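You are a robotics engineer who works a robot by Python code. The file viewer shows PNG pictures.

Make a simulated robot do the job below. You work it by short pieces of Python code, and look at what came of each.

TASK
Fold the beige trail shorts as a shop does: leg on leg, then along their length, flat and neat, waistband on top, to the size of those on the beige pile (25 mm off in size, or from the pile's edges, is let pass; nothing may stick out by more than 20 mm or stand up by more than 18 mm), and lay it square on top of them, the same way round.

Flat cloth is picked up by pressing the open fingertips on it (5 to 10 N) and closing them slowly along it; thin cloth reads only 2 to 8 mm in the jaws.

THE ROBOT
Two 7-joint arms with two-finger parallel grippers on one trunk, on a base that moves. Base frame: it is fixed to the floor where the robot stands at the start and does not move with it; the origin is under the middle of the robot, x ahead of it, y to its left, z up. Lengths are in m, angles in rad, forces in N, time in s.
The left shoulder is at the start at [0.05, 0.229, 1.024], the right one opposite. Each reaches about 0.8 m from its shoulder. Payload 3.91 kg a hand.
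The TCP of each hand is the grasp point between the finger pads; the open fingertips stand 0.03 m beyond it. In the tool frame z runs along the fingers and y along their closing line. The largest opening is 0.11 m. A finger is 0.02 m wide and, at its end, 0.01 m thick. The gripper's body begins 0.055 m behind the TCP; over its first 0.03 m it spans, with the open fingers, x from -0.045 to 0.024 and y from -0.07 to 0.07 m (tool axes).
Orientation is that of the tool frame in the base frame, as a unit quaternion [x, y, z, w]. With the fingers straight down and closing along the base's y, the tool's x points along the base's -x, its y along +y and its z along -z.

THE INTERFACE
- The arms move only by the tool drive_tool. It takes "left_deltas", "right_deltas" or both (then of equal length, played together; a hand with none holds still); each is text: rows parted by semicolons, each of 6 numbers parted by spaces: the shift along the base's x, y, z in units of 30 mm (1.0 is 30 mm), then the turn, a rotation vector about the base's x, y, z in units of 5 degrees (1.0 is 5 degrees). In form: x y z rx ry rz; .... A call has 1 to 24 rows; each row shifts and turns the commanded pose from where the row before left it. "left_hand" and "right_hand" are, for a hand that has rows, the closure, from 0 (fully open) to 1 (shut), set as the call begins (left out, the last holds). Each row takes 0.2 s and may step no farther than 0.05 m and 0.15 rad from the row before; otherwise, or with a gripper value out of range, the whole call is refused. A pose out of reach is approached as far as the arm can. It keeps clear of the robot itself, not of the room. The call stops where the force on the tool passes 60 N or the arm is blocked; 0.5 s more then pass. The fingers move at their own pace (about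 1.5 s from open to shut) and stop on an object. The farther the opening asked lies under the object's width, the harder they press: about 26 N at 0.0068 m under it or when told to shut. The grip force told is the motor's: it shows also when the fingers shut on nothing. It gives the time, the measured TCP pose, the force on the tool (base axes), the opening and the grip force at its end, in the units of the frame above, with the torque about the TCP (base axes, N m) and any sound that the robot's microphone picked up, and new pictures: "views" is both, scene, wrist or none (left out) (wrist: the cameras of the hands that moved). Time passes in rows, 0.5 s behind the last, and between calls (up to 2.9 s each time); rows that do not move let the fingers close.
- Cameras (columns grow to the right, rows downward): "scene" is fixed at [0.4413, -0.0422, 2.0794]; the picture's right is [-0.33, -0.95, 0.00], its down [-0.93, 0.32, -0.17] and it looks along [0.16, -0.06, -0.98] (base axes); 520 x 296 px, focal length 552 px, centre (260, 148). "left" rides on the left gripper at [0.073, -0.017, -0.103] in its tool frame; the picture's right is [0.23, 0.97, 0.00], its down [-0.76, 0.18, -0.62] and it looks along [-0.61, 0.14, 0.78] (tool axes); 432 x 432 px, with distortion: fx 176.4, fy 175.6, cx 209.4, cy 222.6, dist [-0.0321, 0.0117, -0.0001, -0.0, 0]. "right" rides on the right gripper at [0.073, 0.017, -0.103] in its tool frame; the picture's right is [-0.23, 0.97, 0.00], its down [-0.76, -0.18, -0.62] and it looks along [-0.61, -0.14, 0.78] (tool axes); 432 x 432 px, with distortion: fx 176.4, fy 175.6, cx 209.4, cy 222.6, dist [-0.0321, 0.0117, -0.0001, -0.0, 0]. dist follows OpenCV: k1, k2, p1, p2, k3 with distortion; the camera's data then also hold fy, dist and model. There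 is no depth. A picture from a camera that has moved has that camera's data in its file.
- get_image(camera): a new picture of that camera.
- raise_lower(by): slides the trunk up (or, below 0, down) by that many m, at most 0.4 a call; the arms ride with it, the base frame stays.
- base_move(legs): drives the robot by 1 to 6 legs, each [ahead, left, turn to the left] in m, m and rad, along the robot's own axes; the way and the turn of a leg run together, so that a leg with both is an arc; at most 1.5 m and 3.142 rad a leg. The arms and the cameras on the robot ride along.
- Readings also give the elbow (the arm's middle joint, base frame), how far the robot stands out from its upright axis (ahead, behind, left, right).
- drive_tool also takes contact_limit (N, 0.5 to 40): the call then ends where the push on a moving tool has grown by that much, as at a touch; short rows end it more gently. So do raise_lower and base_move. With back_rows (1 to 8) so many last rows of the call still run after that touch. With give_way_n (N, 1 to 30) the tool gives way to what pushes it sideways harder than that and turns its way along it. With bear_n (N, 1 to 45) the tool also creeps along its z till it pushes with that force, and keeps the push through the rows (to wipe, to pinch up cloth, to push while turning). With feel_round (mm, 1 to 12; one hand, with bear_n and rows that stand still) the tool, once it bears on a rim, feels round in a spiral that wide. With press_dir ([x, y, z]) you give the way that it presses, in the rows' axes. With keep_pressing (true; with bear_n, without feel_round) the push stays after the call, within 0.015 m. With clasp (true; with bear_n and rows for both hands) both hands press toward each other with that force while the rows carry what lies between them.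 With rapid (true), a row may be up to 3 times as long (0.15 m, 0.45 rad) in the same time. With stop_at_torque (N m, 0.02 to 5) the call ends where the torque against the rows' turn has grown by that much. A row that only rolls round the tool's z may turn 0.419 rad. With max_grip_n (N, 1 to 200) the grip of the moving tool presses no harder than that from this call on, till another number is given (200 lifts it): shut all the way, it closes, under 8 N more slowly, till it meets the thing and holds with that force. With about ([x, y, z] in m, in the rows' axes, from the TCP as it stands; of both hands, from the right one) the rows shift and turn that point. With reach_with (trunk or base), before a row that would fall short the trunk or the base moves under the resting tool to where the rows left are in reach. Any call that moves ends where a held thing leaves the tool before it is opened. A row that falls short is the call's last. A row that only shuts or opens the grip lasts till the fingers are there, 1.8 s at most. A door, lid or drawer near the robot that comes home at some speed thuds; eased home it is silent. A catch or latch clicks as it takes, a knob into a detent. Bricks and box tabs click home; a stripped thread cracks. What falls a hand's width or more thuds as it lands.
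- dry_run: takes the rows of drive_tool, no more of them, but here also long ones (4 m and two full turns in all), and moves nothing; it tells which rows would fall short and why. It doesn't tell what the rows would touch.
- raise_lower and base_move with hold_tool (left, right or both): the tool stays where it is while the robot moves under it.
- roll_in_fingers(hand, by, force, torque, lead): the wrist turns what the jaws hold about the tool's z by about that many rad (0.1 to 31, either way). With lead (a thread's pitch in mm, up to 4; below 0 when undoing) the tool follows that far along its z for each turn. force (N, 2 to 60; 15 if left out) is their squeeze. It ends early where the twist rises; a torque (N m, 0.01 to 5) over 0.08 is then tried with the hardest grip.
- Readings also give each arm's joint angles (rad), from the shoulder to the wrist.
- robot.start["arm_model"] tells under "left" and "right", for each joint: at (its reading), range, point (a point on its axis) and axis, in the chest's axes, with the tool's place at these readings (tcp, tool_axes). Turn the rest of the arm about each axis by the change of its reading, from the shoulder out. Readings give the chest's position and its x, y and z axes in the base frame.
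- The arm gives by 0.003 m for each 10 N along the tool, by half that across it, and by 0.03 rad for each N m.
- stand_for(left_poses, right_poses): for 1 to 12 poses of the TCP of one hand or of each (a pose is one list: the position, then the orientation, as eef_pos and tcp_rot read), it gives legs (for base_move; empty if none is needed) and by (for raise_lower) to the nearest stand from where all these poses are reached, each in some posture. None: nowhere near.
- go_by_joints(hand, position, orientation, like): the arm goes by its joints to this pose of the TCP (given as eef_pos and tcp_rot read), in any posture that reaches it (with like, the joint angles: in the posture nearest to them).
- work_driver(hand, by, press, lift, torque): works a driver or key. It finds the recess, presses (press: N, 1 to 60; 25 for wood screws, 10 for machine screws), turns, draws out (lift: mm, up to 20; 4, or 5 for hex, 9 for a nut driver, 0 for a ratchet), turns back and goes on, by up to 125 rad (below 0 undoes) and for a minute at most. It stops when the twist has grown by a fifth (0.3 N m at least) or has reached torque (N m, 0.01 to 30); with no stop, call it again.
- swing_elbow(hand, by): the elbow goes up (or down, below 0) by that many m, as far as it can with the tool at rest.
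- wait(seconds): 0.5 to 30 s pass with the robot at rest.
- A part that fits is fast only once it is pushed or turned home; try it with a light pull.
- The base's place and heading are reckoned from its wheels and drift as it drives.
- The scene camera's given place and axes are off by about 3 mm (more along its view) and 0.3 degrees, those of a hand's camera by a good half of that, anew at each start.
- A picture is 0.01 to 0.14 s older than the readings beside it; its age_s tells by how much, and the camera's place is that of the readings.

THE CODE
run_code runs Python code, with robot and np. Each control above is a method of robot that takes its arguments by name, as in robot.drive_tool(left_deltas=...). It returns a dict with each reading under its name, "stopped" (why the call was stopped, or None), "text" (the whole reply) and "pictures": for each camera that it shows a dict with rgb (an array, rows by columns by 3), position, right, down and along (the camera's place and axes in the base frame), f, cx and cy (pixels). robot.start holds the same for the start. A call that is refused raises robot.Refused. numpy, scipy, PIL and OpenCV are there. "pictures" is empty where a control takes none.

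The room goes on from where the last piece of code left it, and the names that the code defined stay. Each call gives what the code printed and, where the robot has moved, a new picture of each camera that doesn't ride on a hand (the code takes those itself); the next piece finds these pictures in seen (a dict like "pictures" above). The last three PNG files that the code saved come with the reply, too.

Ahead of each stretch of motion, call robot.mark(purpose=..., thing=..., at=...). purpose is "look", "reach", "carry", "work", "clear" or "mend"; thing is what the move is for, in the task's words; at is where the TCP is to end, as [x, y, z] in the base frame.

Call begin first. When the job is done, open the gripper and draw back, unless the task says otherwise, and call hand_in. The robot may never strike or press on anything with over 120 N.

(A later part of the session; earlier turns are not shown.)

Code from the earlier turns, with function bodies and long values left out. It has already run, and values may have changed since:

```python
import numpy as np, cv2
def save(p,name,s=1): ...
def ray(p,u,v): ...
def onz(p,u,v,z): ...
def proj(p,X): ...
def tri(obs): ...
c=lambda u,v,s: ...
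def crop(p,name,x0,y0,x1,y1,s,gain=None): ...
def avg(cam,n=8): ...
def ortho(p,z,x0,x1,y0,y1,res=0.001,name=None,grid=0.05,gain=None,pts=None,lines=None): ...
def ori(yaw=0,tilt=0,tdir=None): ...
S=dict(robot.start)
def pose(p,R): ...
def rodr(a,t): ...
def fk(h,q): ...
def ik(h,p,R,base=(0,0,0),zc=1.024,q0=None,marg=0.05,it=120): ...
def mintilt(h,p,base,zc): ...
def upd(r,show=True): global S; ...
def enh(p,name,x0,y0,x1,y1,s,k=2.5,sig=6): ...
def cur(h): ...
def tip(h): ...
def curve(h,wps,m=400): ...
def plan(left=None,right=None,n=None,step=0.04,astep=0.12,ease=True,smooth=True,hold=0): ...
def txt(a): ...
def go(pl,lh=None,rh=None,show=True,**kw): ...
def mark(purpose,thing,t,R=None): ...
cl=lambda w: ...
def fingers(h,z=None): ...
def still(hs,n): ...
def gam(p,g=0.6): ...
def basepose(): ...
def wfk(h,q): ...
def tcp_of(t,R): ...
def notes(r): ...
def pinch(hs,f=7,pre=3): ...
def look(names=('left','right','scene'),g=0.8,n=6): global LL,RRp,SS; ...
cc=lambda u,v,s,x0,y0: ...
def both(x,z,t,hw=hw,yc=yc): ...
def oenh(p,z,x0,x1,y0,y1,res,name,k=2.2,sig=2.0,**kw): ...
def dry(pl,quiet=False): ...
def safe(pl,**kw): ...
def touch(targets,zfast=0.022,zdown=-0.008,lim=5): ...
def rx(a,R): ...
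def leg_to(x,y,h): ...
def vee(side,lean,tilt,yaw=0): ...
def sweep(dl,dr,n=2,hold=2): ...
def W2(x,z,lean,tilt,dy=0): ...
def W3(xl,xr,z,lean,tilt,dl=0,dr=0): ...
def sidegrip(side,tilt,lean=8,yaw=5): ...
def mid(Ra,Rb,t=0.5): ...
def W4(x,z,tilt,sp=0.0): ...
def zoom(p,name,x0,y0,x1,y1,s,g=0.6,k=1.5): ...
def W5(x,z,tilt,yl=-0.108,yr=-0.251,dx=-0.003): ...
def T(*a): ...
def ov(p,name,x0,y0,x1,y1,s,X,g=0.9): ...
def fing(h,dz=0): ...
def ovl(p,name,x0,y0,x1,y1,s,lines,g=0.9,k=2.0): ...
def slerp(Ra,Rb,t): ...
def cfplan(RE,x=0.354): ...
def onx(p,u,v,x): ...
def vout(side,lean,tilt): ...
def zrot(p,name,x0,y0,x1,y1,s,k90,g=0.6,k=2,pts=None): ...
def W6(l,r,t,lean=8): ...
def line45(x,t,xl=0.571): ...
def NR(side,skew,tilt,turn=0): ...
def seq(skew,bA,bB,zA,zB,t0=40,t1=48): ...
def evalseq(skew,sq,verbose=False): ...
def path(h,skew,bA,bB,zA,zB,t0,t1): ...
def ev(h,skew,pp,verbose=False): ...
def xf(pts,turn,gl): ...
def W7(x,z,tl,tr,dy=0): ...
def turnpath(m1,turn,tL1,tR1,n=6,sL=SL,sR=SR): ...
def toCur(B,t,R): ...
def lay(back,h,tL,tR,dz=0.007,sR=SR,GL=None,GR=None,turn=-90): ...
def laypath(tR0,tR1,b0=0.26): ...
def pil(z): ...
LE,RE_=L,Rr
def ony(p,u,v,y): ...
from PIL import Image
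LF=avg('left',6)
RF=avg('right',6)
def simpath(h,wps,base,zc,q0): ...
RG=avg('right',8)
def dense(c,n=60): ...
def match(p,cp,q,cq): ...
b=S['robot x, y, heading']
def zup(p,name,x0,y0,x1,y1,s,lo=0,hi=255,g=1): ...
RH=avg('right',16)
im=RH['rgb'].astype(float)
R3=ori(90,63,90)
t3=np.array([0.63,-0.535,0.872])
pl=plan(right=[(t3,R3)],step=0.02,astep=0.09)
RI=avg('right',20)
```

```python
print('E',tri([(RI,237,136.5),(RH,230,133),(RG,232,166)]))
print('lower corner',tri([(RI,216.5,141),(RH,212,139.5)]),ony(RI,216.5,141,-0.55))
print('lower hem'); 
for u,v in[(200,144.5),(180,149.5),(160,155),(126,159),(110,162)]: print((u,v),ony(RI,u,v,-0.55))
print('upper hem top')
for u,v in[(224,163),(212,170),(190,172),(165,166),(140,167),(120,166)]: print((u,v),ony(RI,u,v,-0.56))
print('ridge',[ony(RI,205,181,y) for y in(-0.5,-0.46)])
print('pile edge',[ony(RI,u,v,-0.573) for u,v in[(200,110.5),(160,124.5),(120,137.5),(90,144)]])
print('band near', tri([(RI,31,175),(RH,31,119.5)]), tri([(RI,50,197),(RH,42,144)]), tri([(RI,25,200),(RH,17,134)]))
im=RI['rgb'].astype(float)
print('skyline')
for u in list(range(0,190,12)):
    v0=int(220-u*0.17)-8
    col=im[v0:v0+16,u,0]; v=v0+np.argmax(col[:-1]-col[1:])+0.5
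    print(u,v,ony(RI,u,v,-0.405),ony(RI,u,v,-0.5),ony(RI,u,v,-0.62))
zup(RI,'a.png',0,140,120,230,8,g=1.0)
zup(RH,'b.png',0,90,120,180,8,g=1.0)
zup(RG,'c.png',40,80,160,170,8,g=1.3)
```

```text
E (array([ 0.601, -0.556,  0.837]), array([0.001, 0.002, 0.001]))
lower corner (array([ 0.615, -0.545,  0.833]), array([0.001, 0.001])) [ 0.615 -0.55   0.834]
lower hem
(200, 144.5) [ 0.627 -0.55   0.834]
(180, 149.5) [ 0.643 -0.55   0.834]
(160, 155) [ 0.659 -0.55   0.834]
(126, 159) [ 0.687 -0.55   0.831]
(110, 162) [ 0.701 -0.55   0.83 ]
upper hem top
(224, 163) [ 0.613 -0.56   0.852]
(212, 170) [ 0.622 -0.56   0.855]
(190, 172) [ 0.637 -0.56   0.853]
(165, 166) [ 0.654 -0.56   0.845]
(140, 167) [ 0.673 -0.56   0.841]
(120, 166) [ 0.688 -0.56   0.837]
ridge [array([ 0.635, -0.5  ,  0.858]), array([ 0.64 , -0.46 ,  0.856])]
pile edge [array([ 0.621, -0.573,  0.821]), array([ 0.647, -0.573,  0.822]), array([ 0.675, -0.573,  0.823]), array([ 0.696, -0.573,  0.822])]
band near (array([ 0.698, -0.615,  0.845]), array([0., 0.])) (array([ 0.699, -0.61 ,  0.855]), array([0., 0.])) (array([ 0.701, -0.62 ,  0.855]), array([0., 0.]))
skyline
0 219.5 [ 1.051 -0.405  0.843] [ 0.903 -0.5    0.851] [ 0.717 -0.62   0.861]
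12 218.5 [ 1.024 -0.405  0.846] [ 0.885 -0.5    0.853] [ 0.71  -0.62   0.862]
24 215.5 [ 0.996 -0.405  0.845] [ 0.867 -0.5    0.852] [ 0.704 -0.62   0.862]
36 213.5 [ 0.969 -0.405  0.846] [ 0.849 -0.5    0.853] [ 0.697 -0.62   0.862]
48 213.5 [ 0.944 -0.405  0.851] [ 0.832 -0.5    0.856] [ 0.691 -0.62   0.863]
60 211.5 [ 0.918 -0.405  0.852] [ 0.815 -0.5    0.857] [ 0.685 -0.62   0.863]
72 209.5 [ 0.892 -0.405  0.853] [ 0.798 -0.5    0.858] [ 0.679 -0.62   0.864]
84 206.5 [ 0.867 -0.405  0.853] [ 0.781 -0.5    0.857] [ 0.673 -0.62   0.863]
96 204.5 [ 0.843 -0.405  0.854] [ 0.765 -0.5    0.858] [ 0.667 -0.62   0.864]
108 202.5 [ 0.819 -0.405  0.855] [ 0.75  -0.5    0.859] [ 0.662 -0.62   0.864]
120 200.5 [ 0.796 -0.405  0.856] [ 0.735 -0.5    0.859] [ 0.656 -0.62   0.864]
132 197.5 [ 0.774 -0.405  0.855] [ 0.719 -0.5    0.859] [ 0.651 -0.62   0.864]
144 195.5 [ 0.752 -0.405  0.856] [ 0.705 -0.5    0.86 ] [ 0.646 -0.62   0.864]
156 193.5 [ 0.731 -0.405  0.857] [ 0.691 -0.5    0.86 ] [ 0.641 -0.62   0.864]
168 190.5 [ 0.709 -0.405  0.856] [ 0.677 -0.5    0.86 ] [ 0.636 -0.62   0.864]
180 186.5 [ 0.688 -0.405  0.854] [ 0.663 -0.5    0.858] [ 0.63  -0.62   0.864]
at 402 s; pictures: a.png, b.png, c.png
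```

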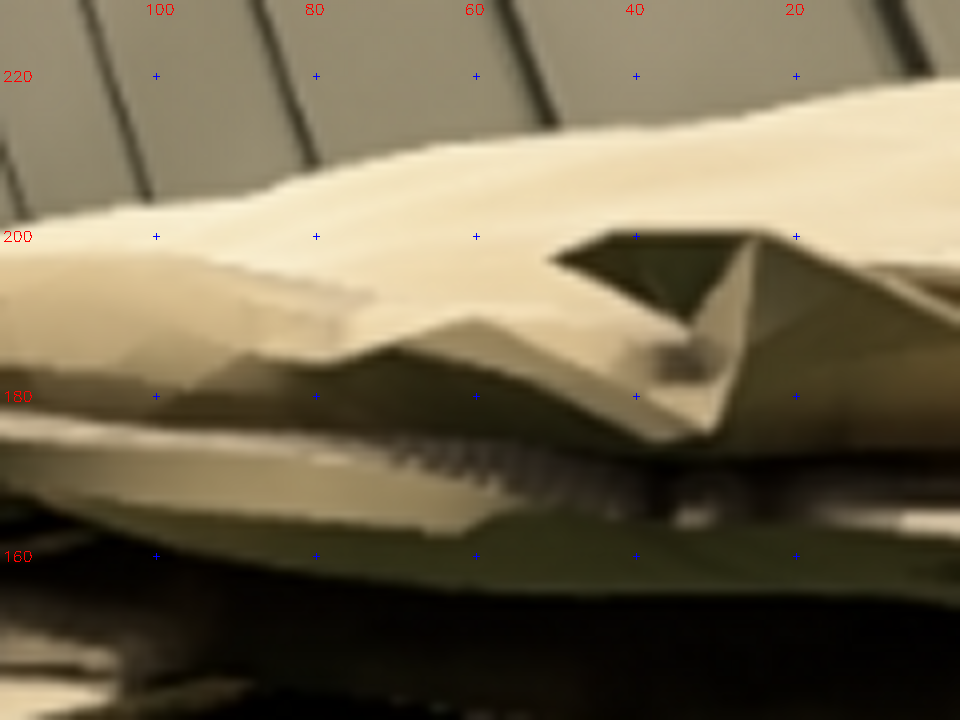

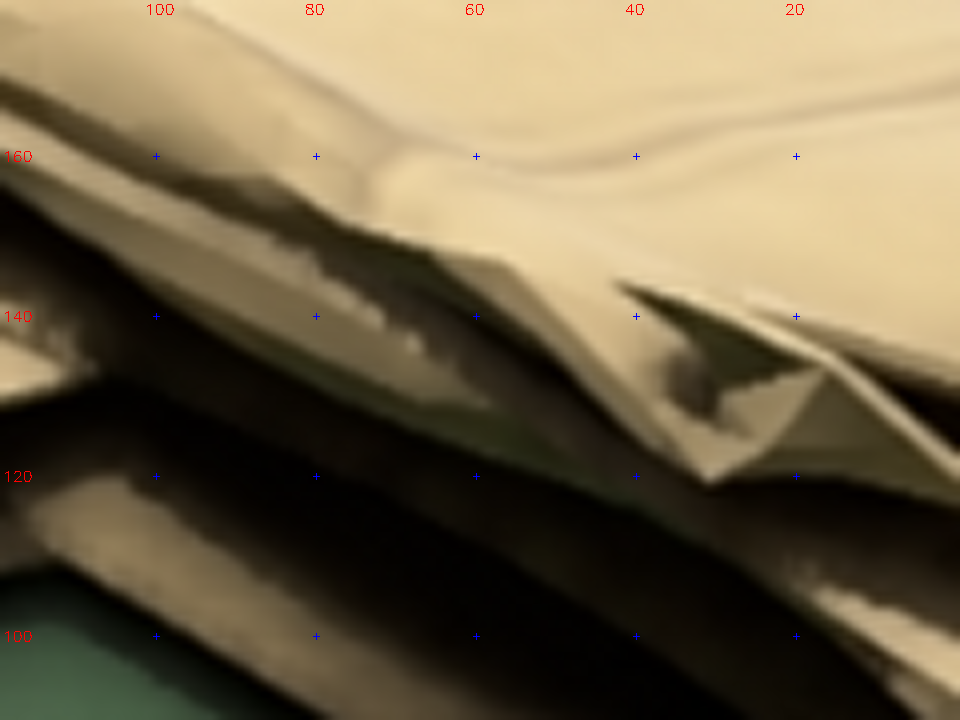

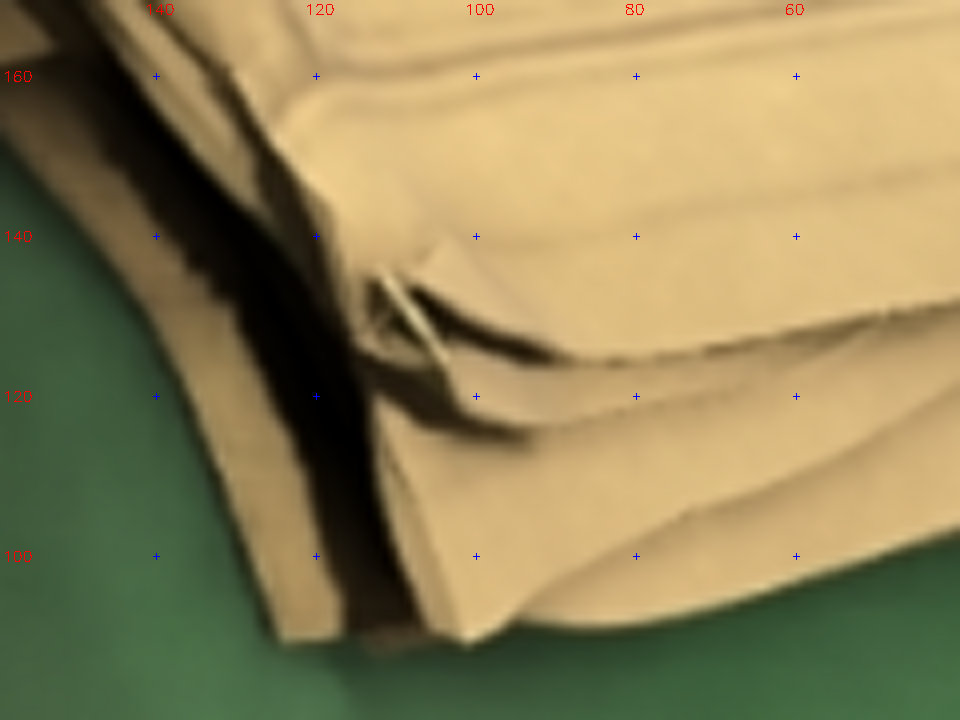

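```python
print('nose edge',[onz(RF,u,v,0.843) for u,v in[(243,170),(246,190),(248.5,215),(249.5,235)]])
RV=ori(90,2,0)
mark('reach','beige trail shorts',(0.628,-0.544,0.862),RV)
r=safe(plan(right=[(np.array([0.63,-0.54,0.872]),ori(90,25,90)),(np.array([0.628,-0.544,0.862]),RV)],step=0.02,astep=0.13))
mark('work','beige trail shorts',(0.620,-0.544,0.822),RV)
r=safe(plan(right=[(np.array([0.621,-0.544,0.838]),RV),(np.array([0.620,-0.544,0.820]),RV)],step=0.006,ease=False,hold=2),contact_limit=7)
print(tip('right'))
RJ=avg('right',6); zup(RJ,'a.png',100,100,290,240,5,g=0.6)
```

```text
nose edge [array([ 0.646, -0.365,  0.843]), array([ 0.668, -0.365,  0.843]), array([ 0.701, -0.365,  0.843]), array([ 0.734, -0.367,  0.843])]
t 404.2 stop None base [0.2037, -0.2342, -0.06] chest z 1.095
  left [0.8765, -0.2366, 0.8978] [0.943, -0.253, 0.209, 0.058] F [-0.4, -1.1, -0.7] w 0.0079 g 0.1 elb [0.5691, -0.0181, 1.0278] q [1.321, 0.082, -1.058, 0.834, 0.979, -1.316, -2.964]
  right [0.6272, -0.5439, 0.8924] [-0.707, 0.707, -0.014, 0.012] F [-1.1, -0.6, 0.2] w 0.0076 g 0.0 elb [0.3919, -0.736, 1.1119] q [1.696, 1.061, -1.77, 1.892, 1.576, -1.443, -0.801]
t 406.7 stop None base [0.2037, -0.2342, -0.06] chest z 1.095
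  left [0.8762, -0.2364, 0.8978] [0.943, -0.253, 0.209, 0.058] F [-0.5, -1.1, -0.6] w 0.0079 g 0.1 elb [0.5691, -0.0181, 1.0278] q [1.319, 0.082, -1.058, 0.834, 0.977, -1.314, -2.965]
  right [0.619, -0.5429, 0.8523] [-0.707, 0.707, -0.013, 0.012] F [-0.3, -0.2, 5.3] w 0.0076 g 0.0 elb [0.391, -0.738, 1.0981] q [1.614, 1.068, -1.796, 1.911, 1.501, -1.363, -0.778]
[ 0.62  -0.543  0.822]
at 407 s; pictures: scene, a.png
```

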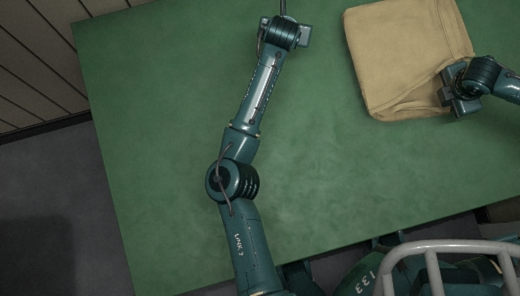

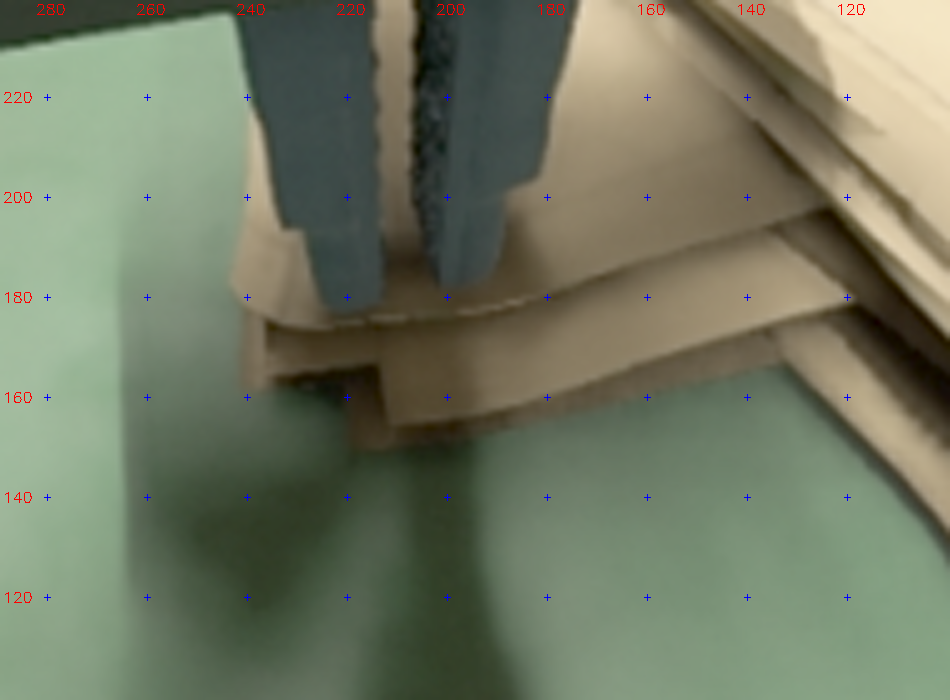

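```python
t=tip('right')
mark('reach','beige trail shorts',(0.638,-0.49,0.868),RV)
r=safe(plan(right=[(np.array([0.620,-0.543,0.845]),RV),(np.array([0.624,-0.53,0.864]),RV),(np.array([0.638,-0.49,0.868]),RV)],step=0.015))
RK=avg('right',10); zup(RK,'a.png',100,80,290,240,5,g=0.6)
P=avg('scene',6); oenh(P,0.84,0.55,0.95,-0.74,-0.30,0.00045,'b.png',lines=[pil(0.84)])
print(RK['position'])
```

```text
t 408.6 stop None base [0.2037, -0.2342, -0.06] chest z 1.0959
  left [0.8765, -0.2366, 0.8976] [0.943, -0.253, 0.209, 0.058] F [-0.5, -1.2, -0.7] w 0.0079 g 0.0 elb [0.5691, -0.0181, 1.0278] q [1.319, 0.082, -1.058, 0.834, 0.977, -1.314, -2.965]
  right [0.6363, -0.4904, 0.8948] [0.707, -0.707, 0.012, -0.008] F [-1.1, -0.2, -0.1] w 0.0076 g 0.1 elb [0.4299, -0.711, 1.1161] q [1.688, 0.913, -1.752, 1.878, 1.587, -1.45, -0.668]
[ 0.616 -0.562  0.998]
at 409 s; pictures: scene, a.png, b.png
```

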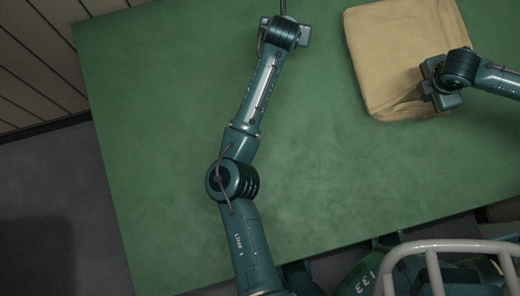

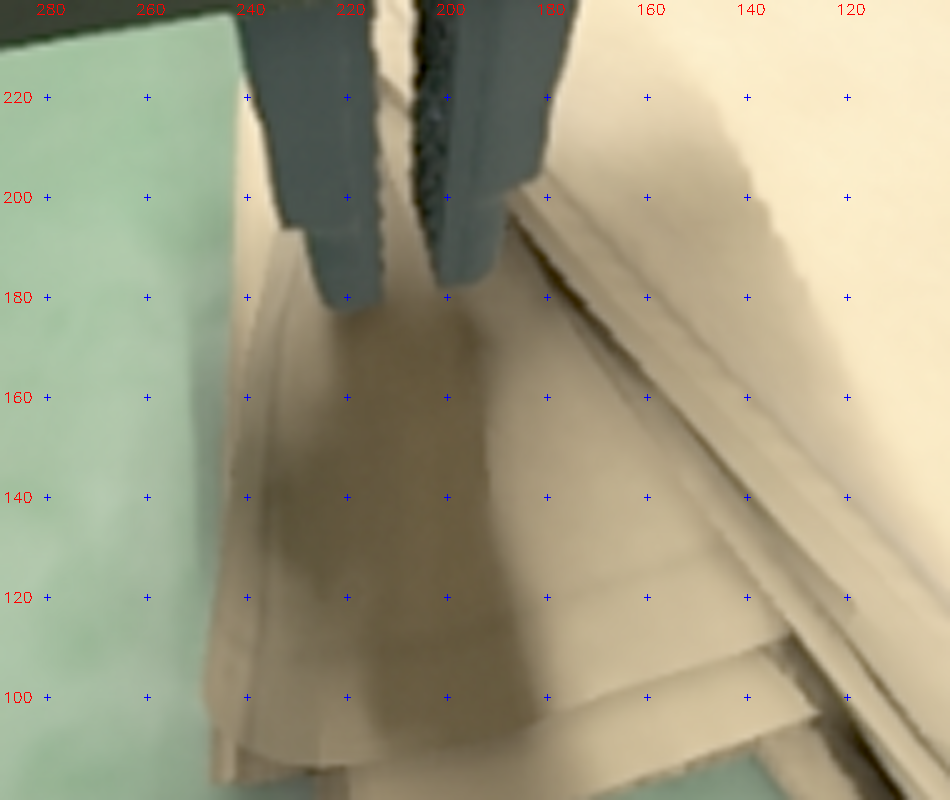

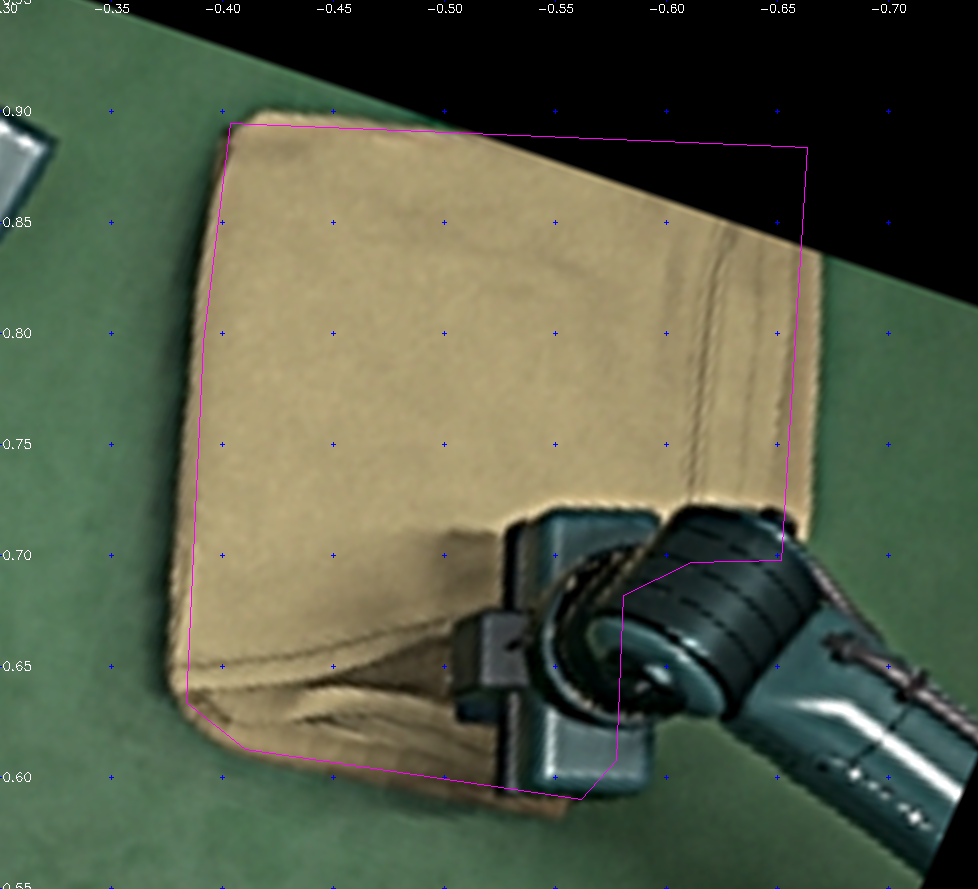

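```python
mark('work','beige trail shorts',(0.629,-0.475,0.822),RV)
r=safe(plan(right=[(np.array([0.636,-0.477,0.858]),RV),(np.array([0.630,-0.475,0.838]),RV),(np.array([0.629,-0.475,0.820]),RV)],step=0.007,ease=False,hold=2),contact_limit=7)
print(tip('right'))
RN=ori(88,3,0)
mark('reach','beige trail shorts',(0.712,-0.385,0.872),RN)
r=safe(plan(right=[(np.array([0.629,-0.475,0.85]),RV)],step=0.012,ease=False))
r=safe(plan(right=[(np.array([0.645,-0.46,0.872]),RV),(np.array([0.712,-0.385,0.874]),RN)],step=0.025),rh=cl(0.036))
RL=avg('right',10); zup(RL,'a.png',60,60,330,240,3,g=0.7)
print(RL['position'],tip('right'))
```

```text
t 411.3 stop None base [0.2037, -0.2342, -0.06] chest z 1.096
  left [0.8763, -0.2364, 0.8978] [0.943, -0.253, 0.209, 0.058] F [-0.4, -1.1, -0.7] w 0.0079 g 0.0 elb [0.5681, -0.0182, 1.028] q [1.319, 0.082, -1.058, 0.834, 0.977, -1.314, -2.965]
  right [0.6289, -0.4743, 0.8528] [0.707, -0.707, 0.011, -0.015] F [-0.2, -0.8, 5.4] w 0.0076 g 0.0 elb [0.437, -0.7062, 1.0979] q [1.599, 0.887, -1.778, 1.904, 1.497, -1.365, -0.602]
[ 0.63  -0.474  0.823]
t 412.5 stop None base [0.2037, -0.2342, -0.06] chest z 1.0958
  left [0.8766, -0.2366, 0.8979] [0.943, -0.253, 0.209, 0.058] F [-0.5, -1.1, -0.8] w 0.0079 g 0.1 elb [0.5691, -0.0181, 1.0279] q [1.319, 0.082, -1.058, 0.834, 0.977, -1.314, -2.965]
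  right [0.627, -0.476, 0.8779] [-0.707, 0.707, -0.01, 0.013] F [-0.9, -0.3, 0.0] w 0.0076 g 0.0 elb [0.4341, -0.7078, 1.1111] q [1.665, 0.897, -1.777, 1.92, 1.555, -1.403, -0.609]
t 414.5 stop None base [0.2036, -0.2342, -0.06] chest z 1.0961
  left [0.8765, -0.2367, 0.8978] [0.943, -0.253, 0.209, 0.058] F [-0.6, -1.2, -0.8] w 0.0079 g 0.0 elb [0.568, -0.0181, 1.0279] q [1.319, 0.082, -1.058, 0.834, 0.977, -1.314, -2.965]
  right [0.7109, -0.3848, 0.9046] [-0.694, 0.72, -0.021, 0.017] F [-0.9, -0.5, -0.1] w 0.0356 g 0.0 elb [0.5111, -0.615, 1.1219] q [1.674, 0.504, -1.723, 1.524, 1.616, -1.449, -0.578]
[ 0.686 -0.456  1.007] [ 0.713 -0.385  0.875]
at 414 s; pictures: scene, a.png
```

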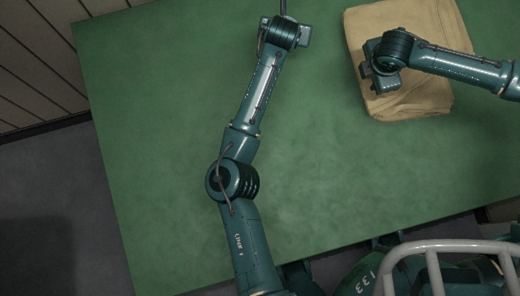

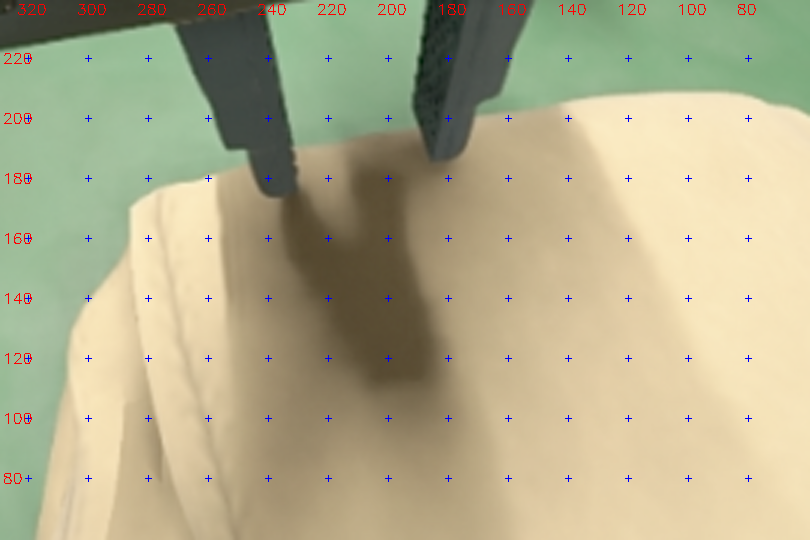

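```python
for u,v in[(286,171),(260,180),(220,191),(160,203),(120,208),(90,209),(65,203)]: print((u,v),onz(RL,u,v,0.845))
```

```text
(286, 171) [ 0.642 -0.376  0.845]
(260, 180) [ 0.666 -0.373  0.845]
(220, 191) [ 0.707 -0.37   0.845]
(160, 203) [ 0.775 -0.371  0.845]
(120, 208) [ 0.824 -0.376  0.845]
(90, 209) [ 0.861 -0.383  0.845]
(65, 203) [ 0.886 -0.397  0.845]
at 414 s; pictures: none, as the robot has not moved
```

```python
mark('work','beige trail shorts',(0.717,-0.387,0.822),RN)
r=safe(plan(right=[(np.array([0.717,-0.387,0.860]),RN),(np.array([0.717,-0.387,0.819]),RN)],step=0.009,ease=False,hold=2),rh=cl(0.044),contact_limit=13)
print(tip('right'))
RN2=ori(84,9,0)
mark('reach','beige trail shorts',(0.822,-0.393,0.866),RN2)
r=safe(plan(right=[(np.array([0.717,-0.387,0.85]),RN),(np.array([0.735,-0.388,0.874]),RN),(np.array([0.805,-0.392,0.876]),RN2),(np.array([0.822,-0.393,0.868]),RN2)],step=0.022))
RM=avg('right',8); zup(RM,'a.png',100,60,400,240,3,g=1.0)
```

```text
t 417.3 stop None base [0.2037, -0.2342, -0.06] chest z 1.0962
  left [0.8761, -0.2363, 0.898] [0.943, -0.253, 0.209, 0.058] F [-0.4, -1.2, -0.7] w 0.0079 g 0.0 elb [0.568, -0.0181, 1.0279] q [1.318, 0.082, -1.058, 0.834, 0.977, -1.312, -2.965]
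  right [0.7162, -0.3859, 0.8548] [-0.694, 0.72, -0.021, 0.024] F [-0.5, 0.6, 12.4] w 0.0436 g 0.1 elb [0.5132, -0.6129, 1.094] q [1.578, 0.497, -1.745, 1.494, 1.539, -1.36, -0.588]
[ 0.718 -0.386  0.825]
t 419.5 stop None base [0.2037, -0.2342, -0.06] chest z 1.0948
  left [0.8766, -0.2366, 0.898] [0.943, -0.253, 0.209, 0.058] F [-0.3, -1.2, -0.8] w 0.0079 g 0.0 elb [0.569, -0.0179, 1.028] q [1.321, 0.082, -1.058, 0.834, 0.979, -1.316, -2.964]
  right [0.8161, -0.3941, 0.8904] [-0.669, 0.74, -0.048, 0.054] F [-1.4, -0.5, 0.1] w 0.0436 g 0.0 elb [0.5371, -0.5559, 1.101] q [1.599, 0.3, -1.693, 1.002, 1.567, -1.374, -0.819]
at 420 s; pictures: scene, a.png
```

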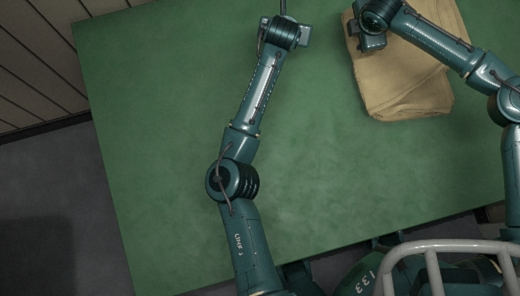

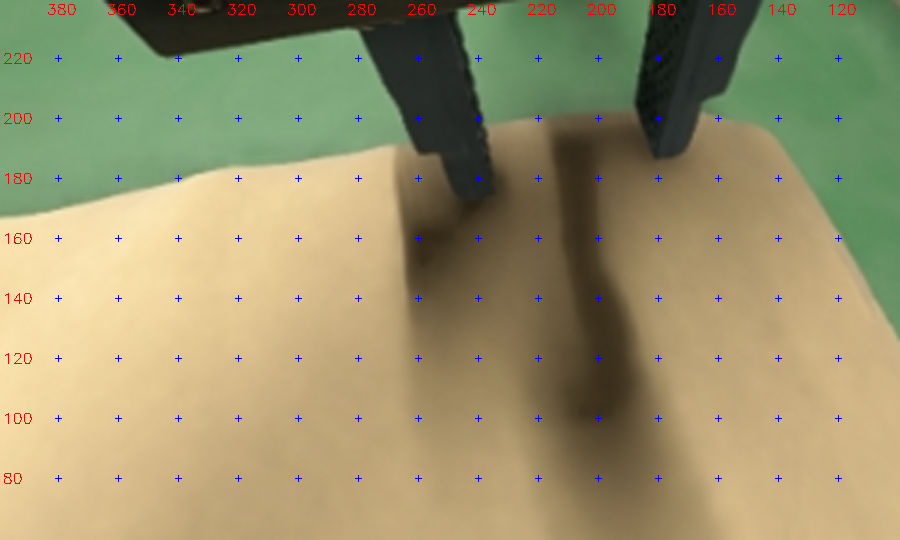

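```python
RN3=ori(84,2,0)
mark('work','beige trail shorts',(0.822,-0.393,0.822),RN3)
r=safe(plan(right=[(np.array([0.822,-0.393,0.848]),RN3),(np.array([0.822,-0.393,0.819]),RN3)],step=0.009,astep=0.05,ease=False,hold=2),contact_limit=13)
print(tip('right'))
print('band far corner views')
for p,nm in((LF,'LF'),(RH,'RH'),(RI,'RI'),(RG,'RG'),(LE,'LE')): print(nm,proj(p,np.array([[0.88,-0.65,0.85]])))
zrot(LF,'a.png',340,105,432,185,10,0,g=1.3)
```

```text
t 421.8 stop None base [0.2037, -0.2342, -0.06] chest z 1.0948
  left [0.8759, -0.2364, 0.8983] [0.943, -0.253, 0.209, 0.058] F [-0.4, -1.1, -0.6] w 0.0079 g 0.0 elb [0.569, -0.0178, 1.0267] q [1.321, 0.082, -1.058, 0.834, 0.977, -1.316, -2.964]
  right [0.8216, -0.3923, 0.8554] [-0.669, 0.743, -0.013, 0.015] F [-1.2, -0.5, 10.7] w 0.0436 g 0.0 elb [0.5449, -0.52, 1.0819] q [1.538, 0.182, -1.721, 0.75, 1.644, -1.405, -0.955]
[ 0.823 -0.392  0.825]
band far corner views
LF [[428.625 129.153]]
RH [[-540.388  167.949]]
RI [[-587.514  291.264]]
RG [[-60.801 135.724]]
LE [[261.91  182.292]]
at 422 s; pictures: scene, a.png
```

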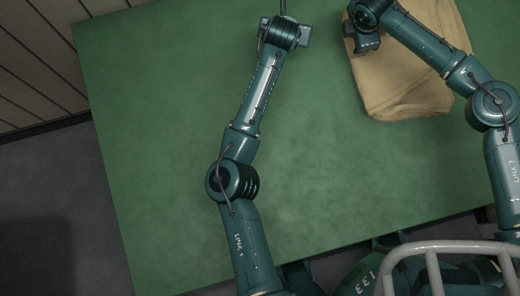

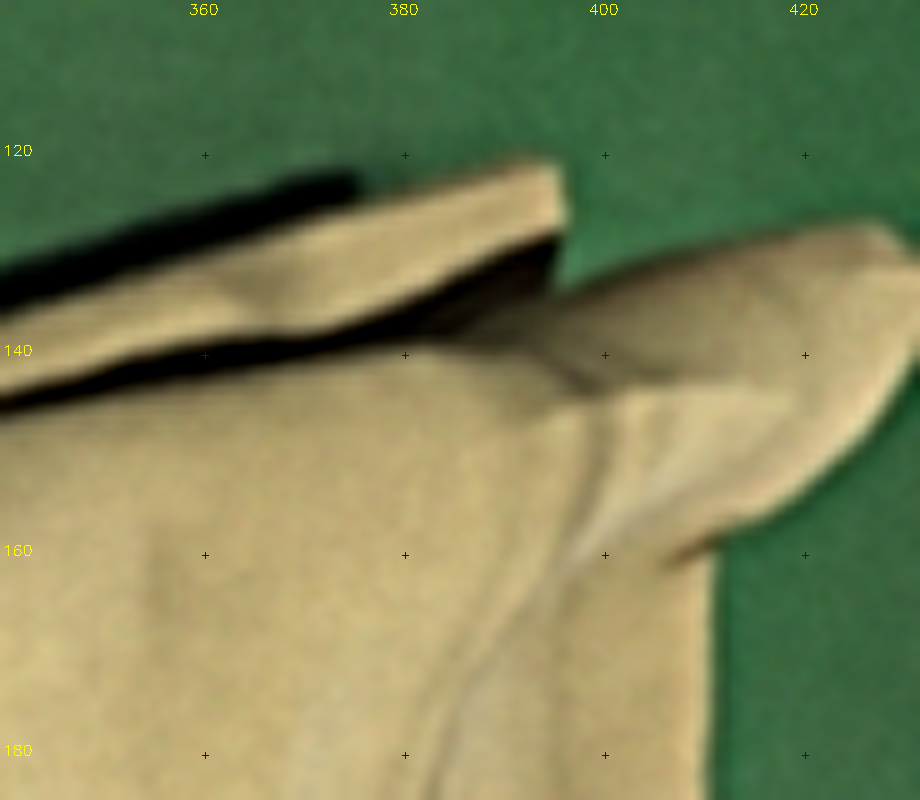

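```python
RB=ori(80,21,-12)
mark('reach','beige trail shorts',(0.868,-0.575,0.895),RB)
r=safe(plan(right=[(np.array([0.822,-0.393,0.852]),RN3)],step=0.012,ease=False))
r=safe(plan(right=[(np.array([0.826,-0.41,0.88]),ori(84,7,-5)),(np.array([0.868,-0.575,0.895]),RB)],step=0.035),rh=cl(0.008))
RN_=avg('right',8); zup(RN_,'a.png',100,60,400,240,3,g=1.0)
print(RN_['position'],S['stands out'])
```

```text
t 423.9 stop None base [0.2037, -0.2342, -0.06] chest z 1.0948
  left [0.8765, -0.2367, 0.8981] [0.943, -0.253, 0.209, 0.058] F [-0.6, -1.2, -0.5] w 0.0079 g 0.1 elb [0.5693, -0.0179, 1.0279] q [1.321, 0.082, -1.058, 0.834, 0.979, -1.316, -2.964]
  right [0.8217, -0.3937, 0.8759] [-0.669, 0.743, -0.012, 0.014] F [-1.2, -0.3, -0.1] w 0.0436 g 0.1 elb [0.5451, -0.5242, 1.0912] q [1.569, 0.194, -1.7, 0.77, 1.646, -1.445, -0.948]
t 425.8 stop None base [0.2037, -0.2342, -0.06] chest z 1.095
  left [0.8766, -0.2367, 0.898] [0.943, -0.253, 0.209, 0.058] F [-0.4, -1.2, -0.7] w 0.0079 g 0.0 elb [0.5693, -0.0179, 1.0279] q [1.321, 0.082, -1.058, 0.834, 0.979, -1.316, -2.964]
  right [0.8576, -0.5727, 0.9238] [-0.633, 0.753, -0.141, 0.108] F [-2.0, -0.4, 0.0] w 0.0072 g 0.0 elb [0.501, -0.632, 1.111] q [1.641, 0.571, -1.698, 0.949, 1.482, -1.225, -1.045]
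[ 0.794 -0.633  1.015] [0.72, 0.3, 0.31, 0.44]
at 426 s; pictures: scene, a.png
```

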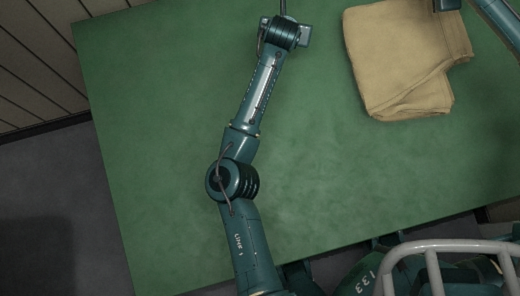

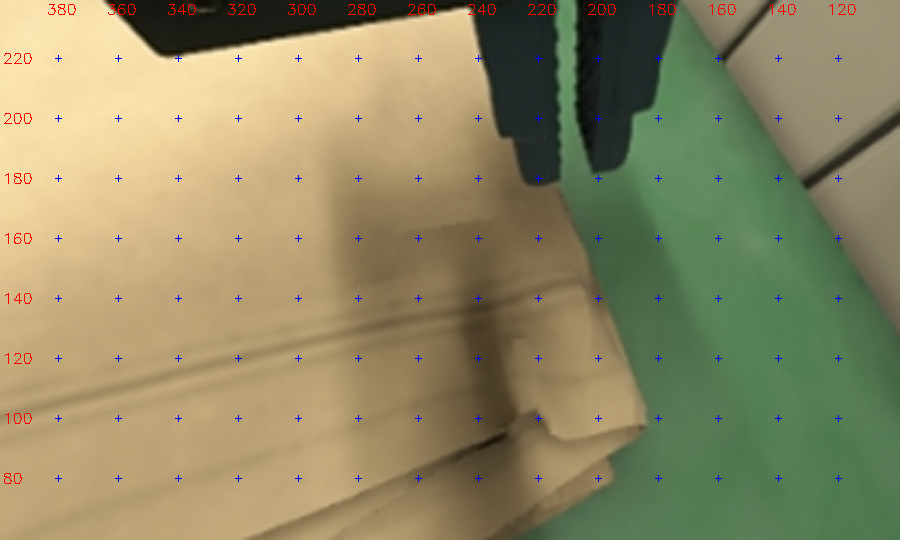

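```python
zup(RN_,'a.png',170,55,290,165,8,g=1.0)
zrot(LE,'b.png',235,160,300,215,14,0,g=1.3)
match(RN_,[(185,97),(195,95),(205,93.5),(213,93.5),(217,98),(221,103),(230,96)],LF,[(426,126.5),(431,131),(431,140),(426,148),(417,155),(410,158),(406,161),(405,175)])
print(tri([(RN_,205,146),(LF,399,144)]), tri([(RN_,196,79),(LF,395,120.5)]))
P=avg('scene',6); oenh(P,0.84,0.55,0.95,-0.74,-0.30,0.00045,'c.png',lines=[pil(0.84)])
```

```text
(185, 97) [ 0.876 -0.648  0.854] [0. 0.] 431 133
(195, 95) [ 0.867 -0.645  0.854] [0. 0.] 429 143
(205, 93.5) [ 0.86  -0.643  0.85 ] [0. 0.] 422 151
(213, 93.5) [ 0.856 -0.641  0.844] [0. 0.] 413 157
(217, 98) [ 0.854 -0.637  0.843] [0. 0.] 408 160
(221, 103) [ 0.852 -0.632  0.845] [0. 0.] 406 163
(230, 96) [ 0.843 -0.634  0.843] [0. 0.] 405 170
(array([ 0.876, -0.607,  0.858]), array([0.002, 0.002])) (array([ 0.89 , -0.664,  0.804]), array([0.008, 0.008]))
at 426 s; pictures: a.png, b.png, c.png
```

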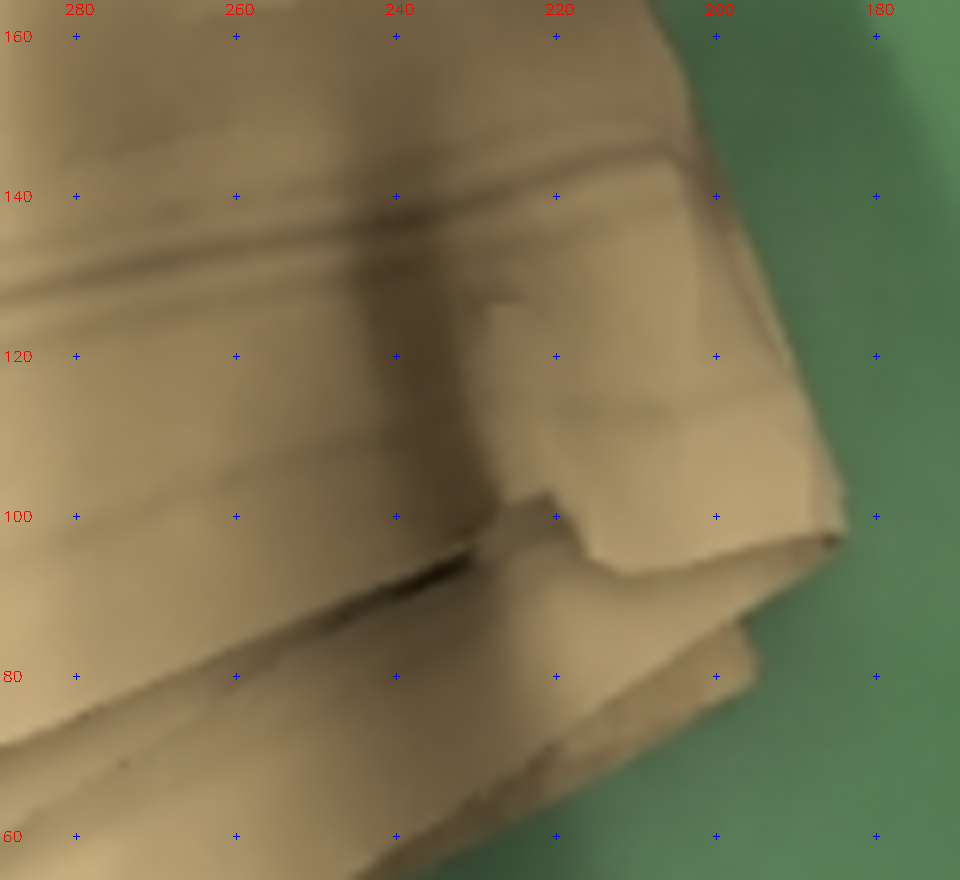

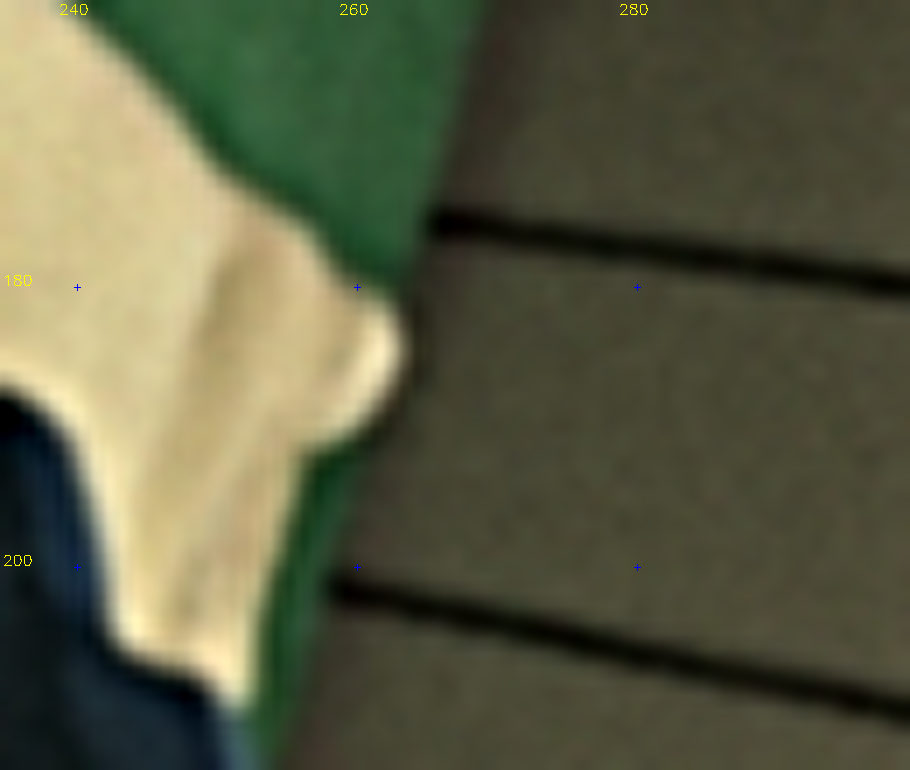

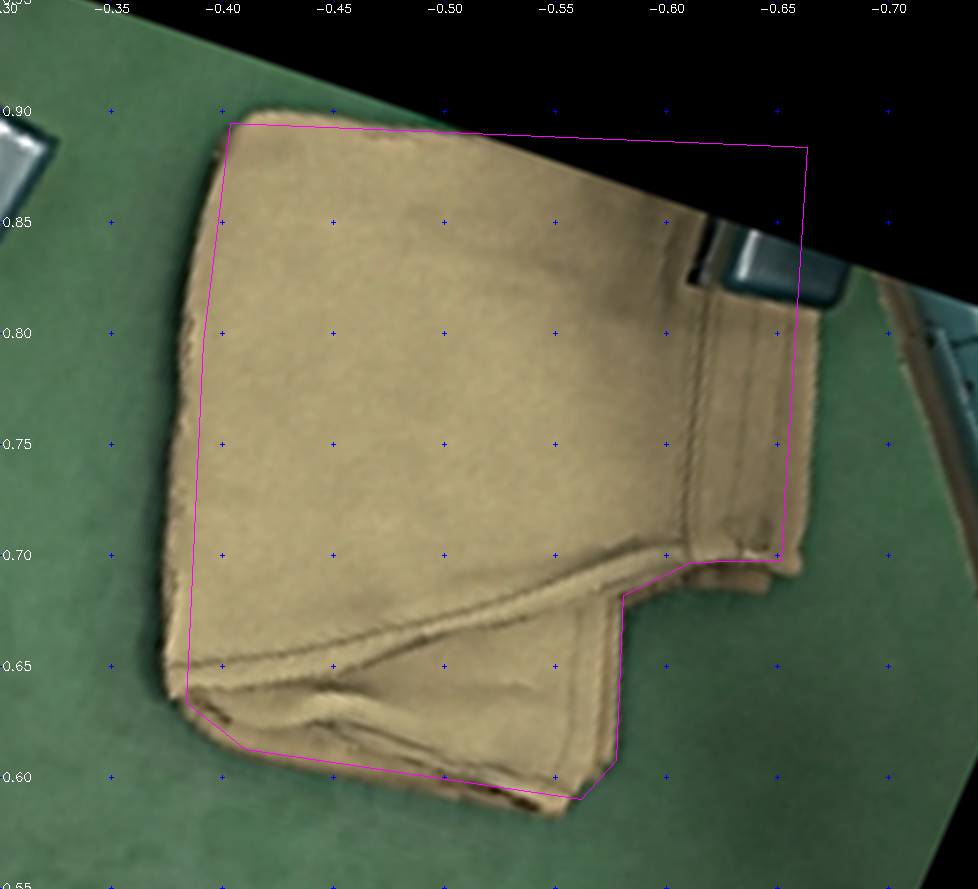

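```python
RB2=ori(80,18,-14)
mark('work','beige trail shorts',(0.873,-0.629,0.822),RB2)
r=safe(plan(right=[(np.array([0.871,-0.622,0.878]),RB),(np.array([0.872,-0.629,0.864]),RB2)],step=0.02,ease=False))
r=safe(plan(right=[(np.array([0.873,-0.629,0.820]),RB2)],step=0.009,ease=False,hold=2),contact_limit=8)
print(tip('right'))
RO=avg('right',6); zup(RO,'a.png',130,100,330,240,5,g=0.8)
```

```text
t 427.1 stop None base [0.2037, -0.2342, -0.06] chest z 1.096
  left [0.8764, -0.2367, 0.898] [0.943, -0.253, 0.209, 0.058] F [-0.7, -1.2, -0.7] w 0.0079 g 0.0 elb [0.5679, -0.018, 1.028] q [1.319, 0.082, -1.058, 0.834, 0.977, -1.314, -2.965]
  right [0.862, -0.626, 0.8916] [-0.632, 0.758, -0.129, 0.095] F [-2.0, -0.3, 0.0] w 0.0072 g 0.1 elb [0.5052, -0.6281, 1.0941] q [1.573, 0.555, -1.693, 0.737, 1.541, -1.192, -1.239]
t 429.6 stop stopped in row 7 (right hand): the force on the tool changed by as much as was asked; the commanded pose now lies on the row's line, as far along as the tool got base [0.2037, -0.2342, -0.06] chest z 1.096
  left [0.8761, -0.2365, 0.8982] [0.943, -0.253, 0.209, 0.058] F [-0.4, -1.1, -0.7] w 0.0079 g 0.1 elb [0.5679, -0.018, 1.028] q [1.319, 0.082, -1.058, 0.834, 0.977, -1.314, -2.965]
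  right [0.8644, -0.6263, 0.8559] [-0.634, 0.757, -0.126, 0.097] F [-1.9, -0.6, 4.8] w 0.0068 g 0.1 elb [0.508, -0.62, 1.0741] q [1.499, 0.524, -1.669, 0.67, 1.534, -1.136, -1.278]
STOPPED stopped in row 7 (right hand): the force on the tool changed by as much as was asked; the commanded pose now lies on the row's line, as far along as the tool got
  NOTE stopped in row 7 (right hand): the force on the tool changed by as much as was asked; the commanded pose now lies on the row's line, as far along as the tool got
[ 0.874 -0.628  0.827]
at 430 s; pictures: scene, a.png
```

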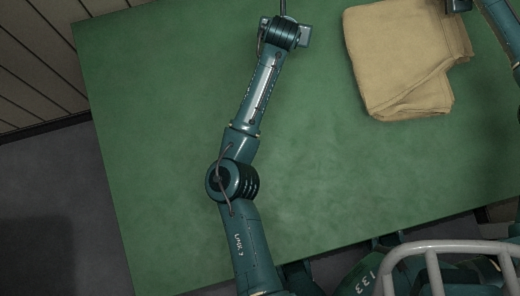

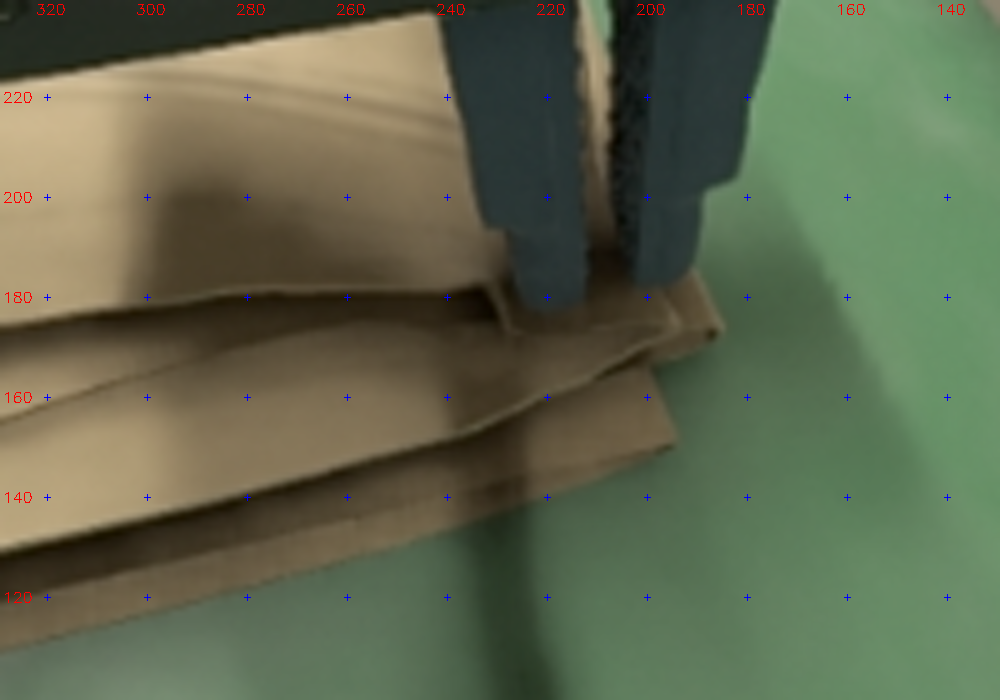

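```python
RC=ori(80,3,0)
mark('reach','beige trail shorts',(0.712,-0.616,0.872),RC)
r=safe(plan(right=[(np.array([0.873,-0.628,0.855]),RB2),(np.array([0.85,-0.626,0.878]),RB2),(np.array([0.73,-0.617,0.88]),RC),(np.array([0.712,-0.616,0.872]),RC)],step=0.025))
RQ=avg('right',10); zup(RQ,'a.png',0,100,280,260,4,g=0.9)
zup(RQ,'b.png',150,130,260,210,9,g=0.7)
print(RQ['position'],S['stands out'])
```

```text
t 432.0 stop None base [0.2037, -0.2342, -0.06] chest z 1.0922
  left [0.8763, -0.2367, 0.8988] [0.943, -0.253, 0.209, 0.058] F [-0.5, -1.1, -0.5] w 0.0079 g 0.1 elb [0.569, -0.0179, 1.0271] q [1.326, 0.082, -1.056, 0.836, 0.981, -1.321, -2.964]
  right [0.7105, -0.6164, 0.9001] [-0.643, 0.766, -0.016, 0.018] F [-1.1, -0.5, 0.0] w 0.0072 g 0.0 elb [0.4191, -0.7191, 1.1079] q [1.669, 0.956, -1.726, 1.436, 1.616, -1.461, -0.977]
[ 0.676 -0.685  1.002] [0.72, 0.3, 0.31, 0.53]
at 432 s; pictures: scene, a.png, b.png
```

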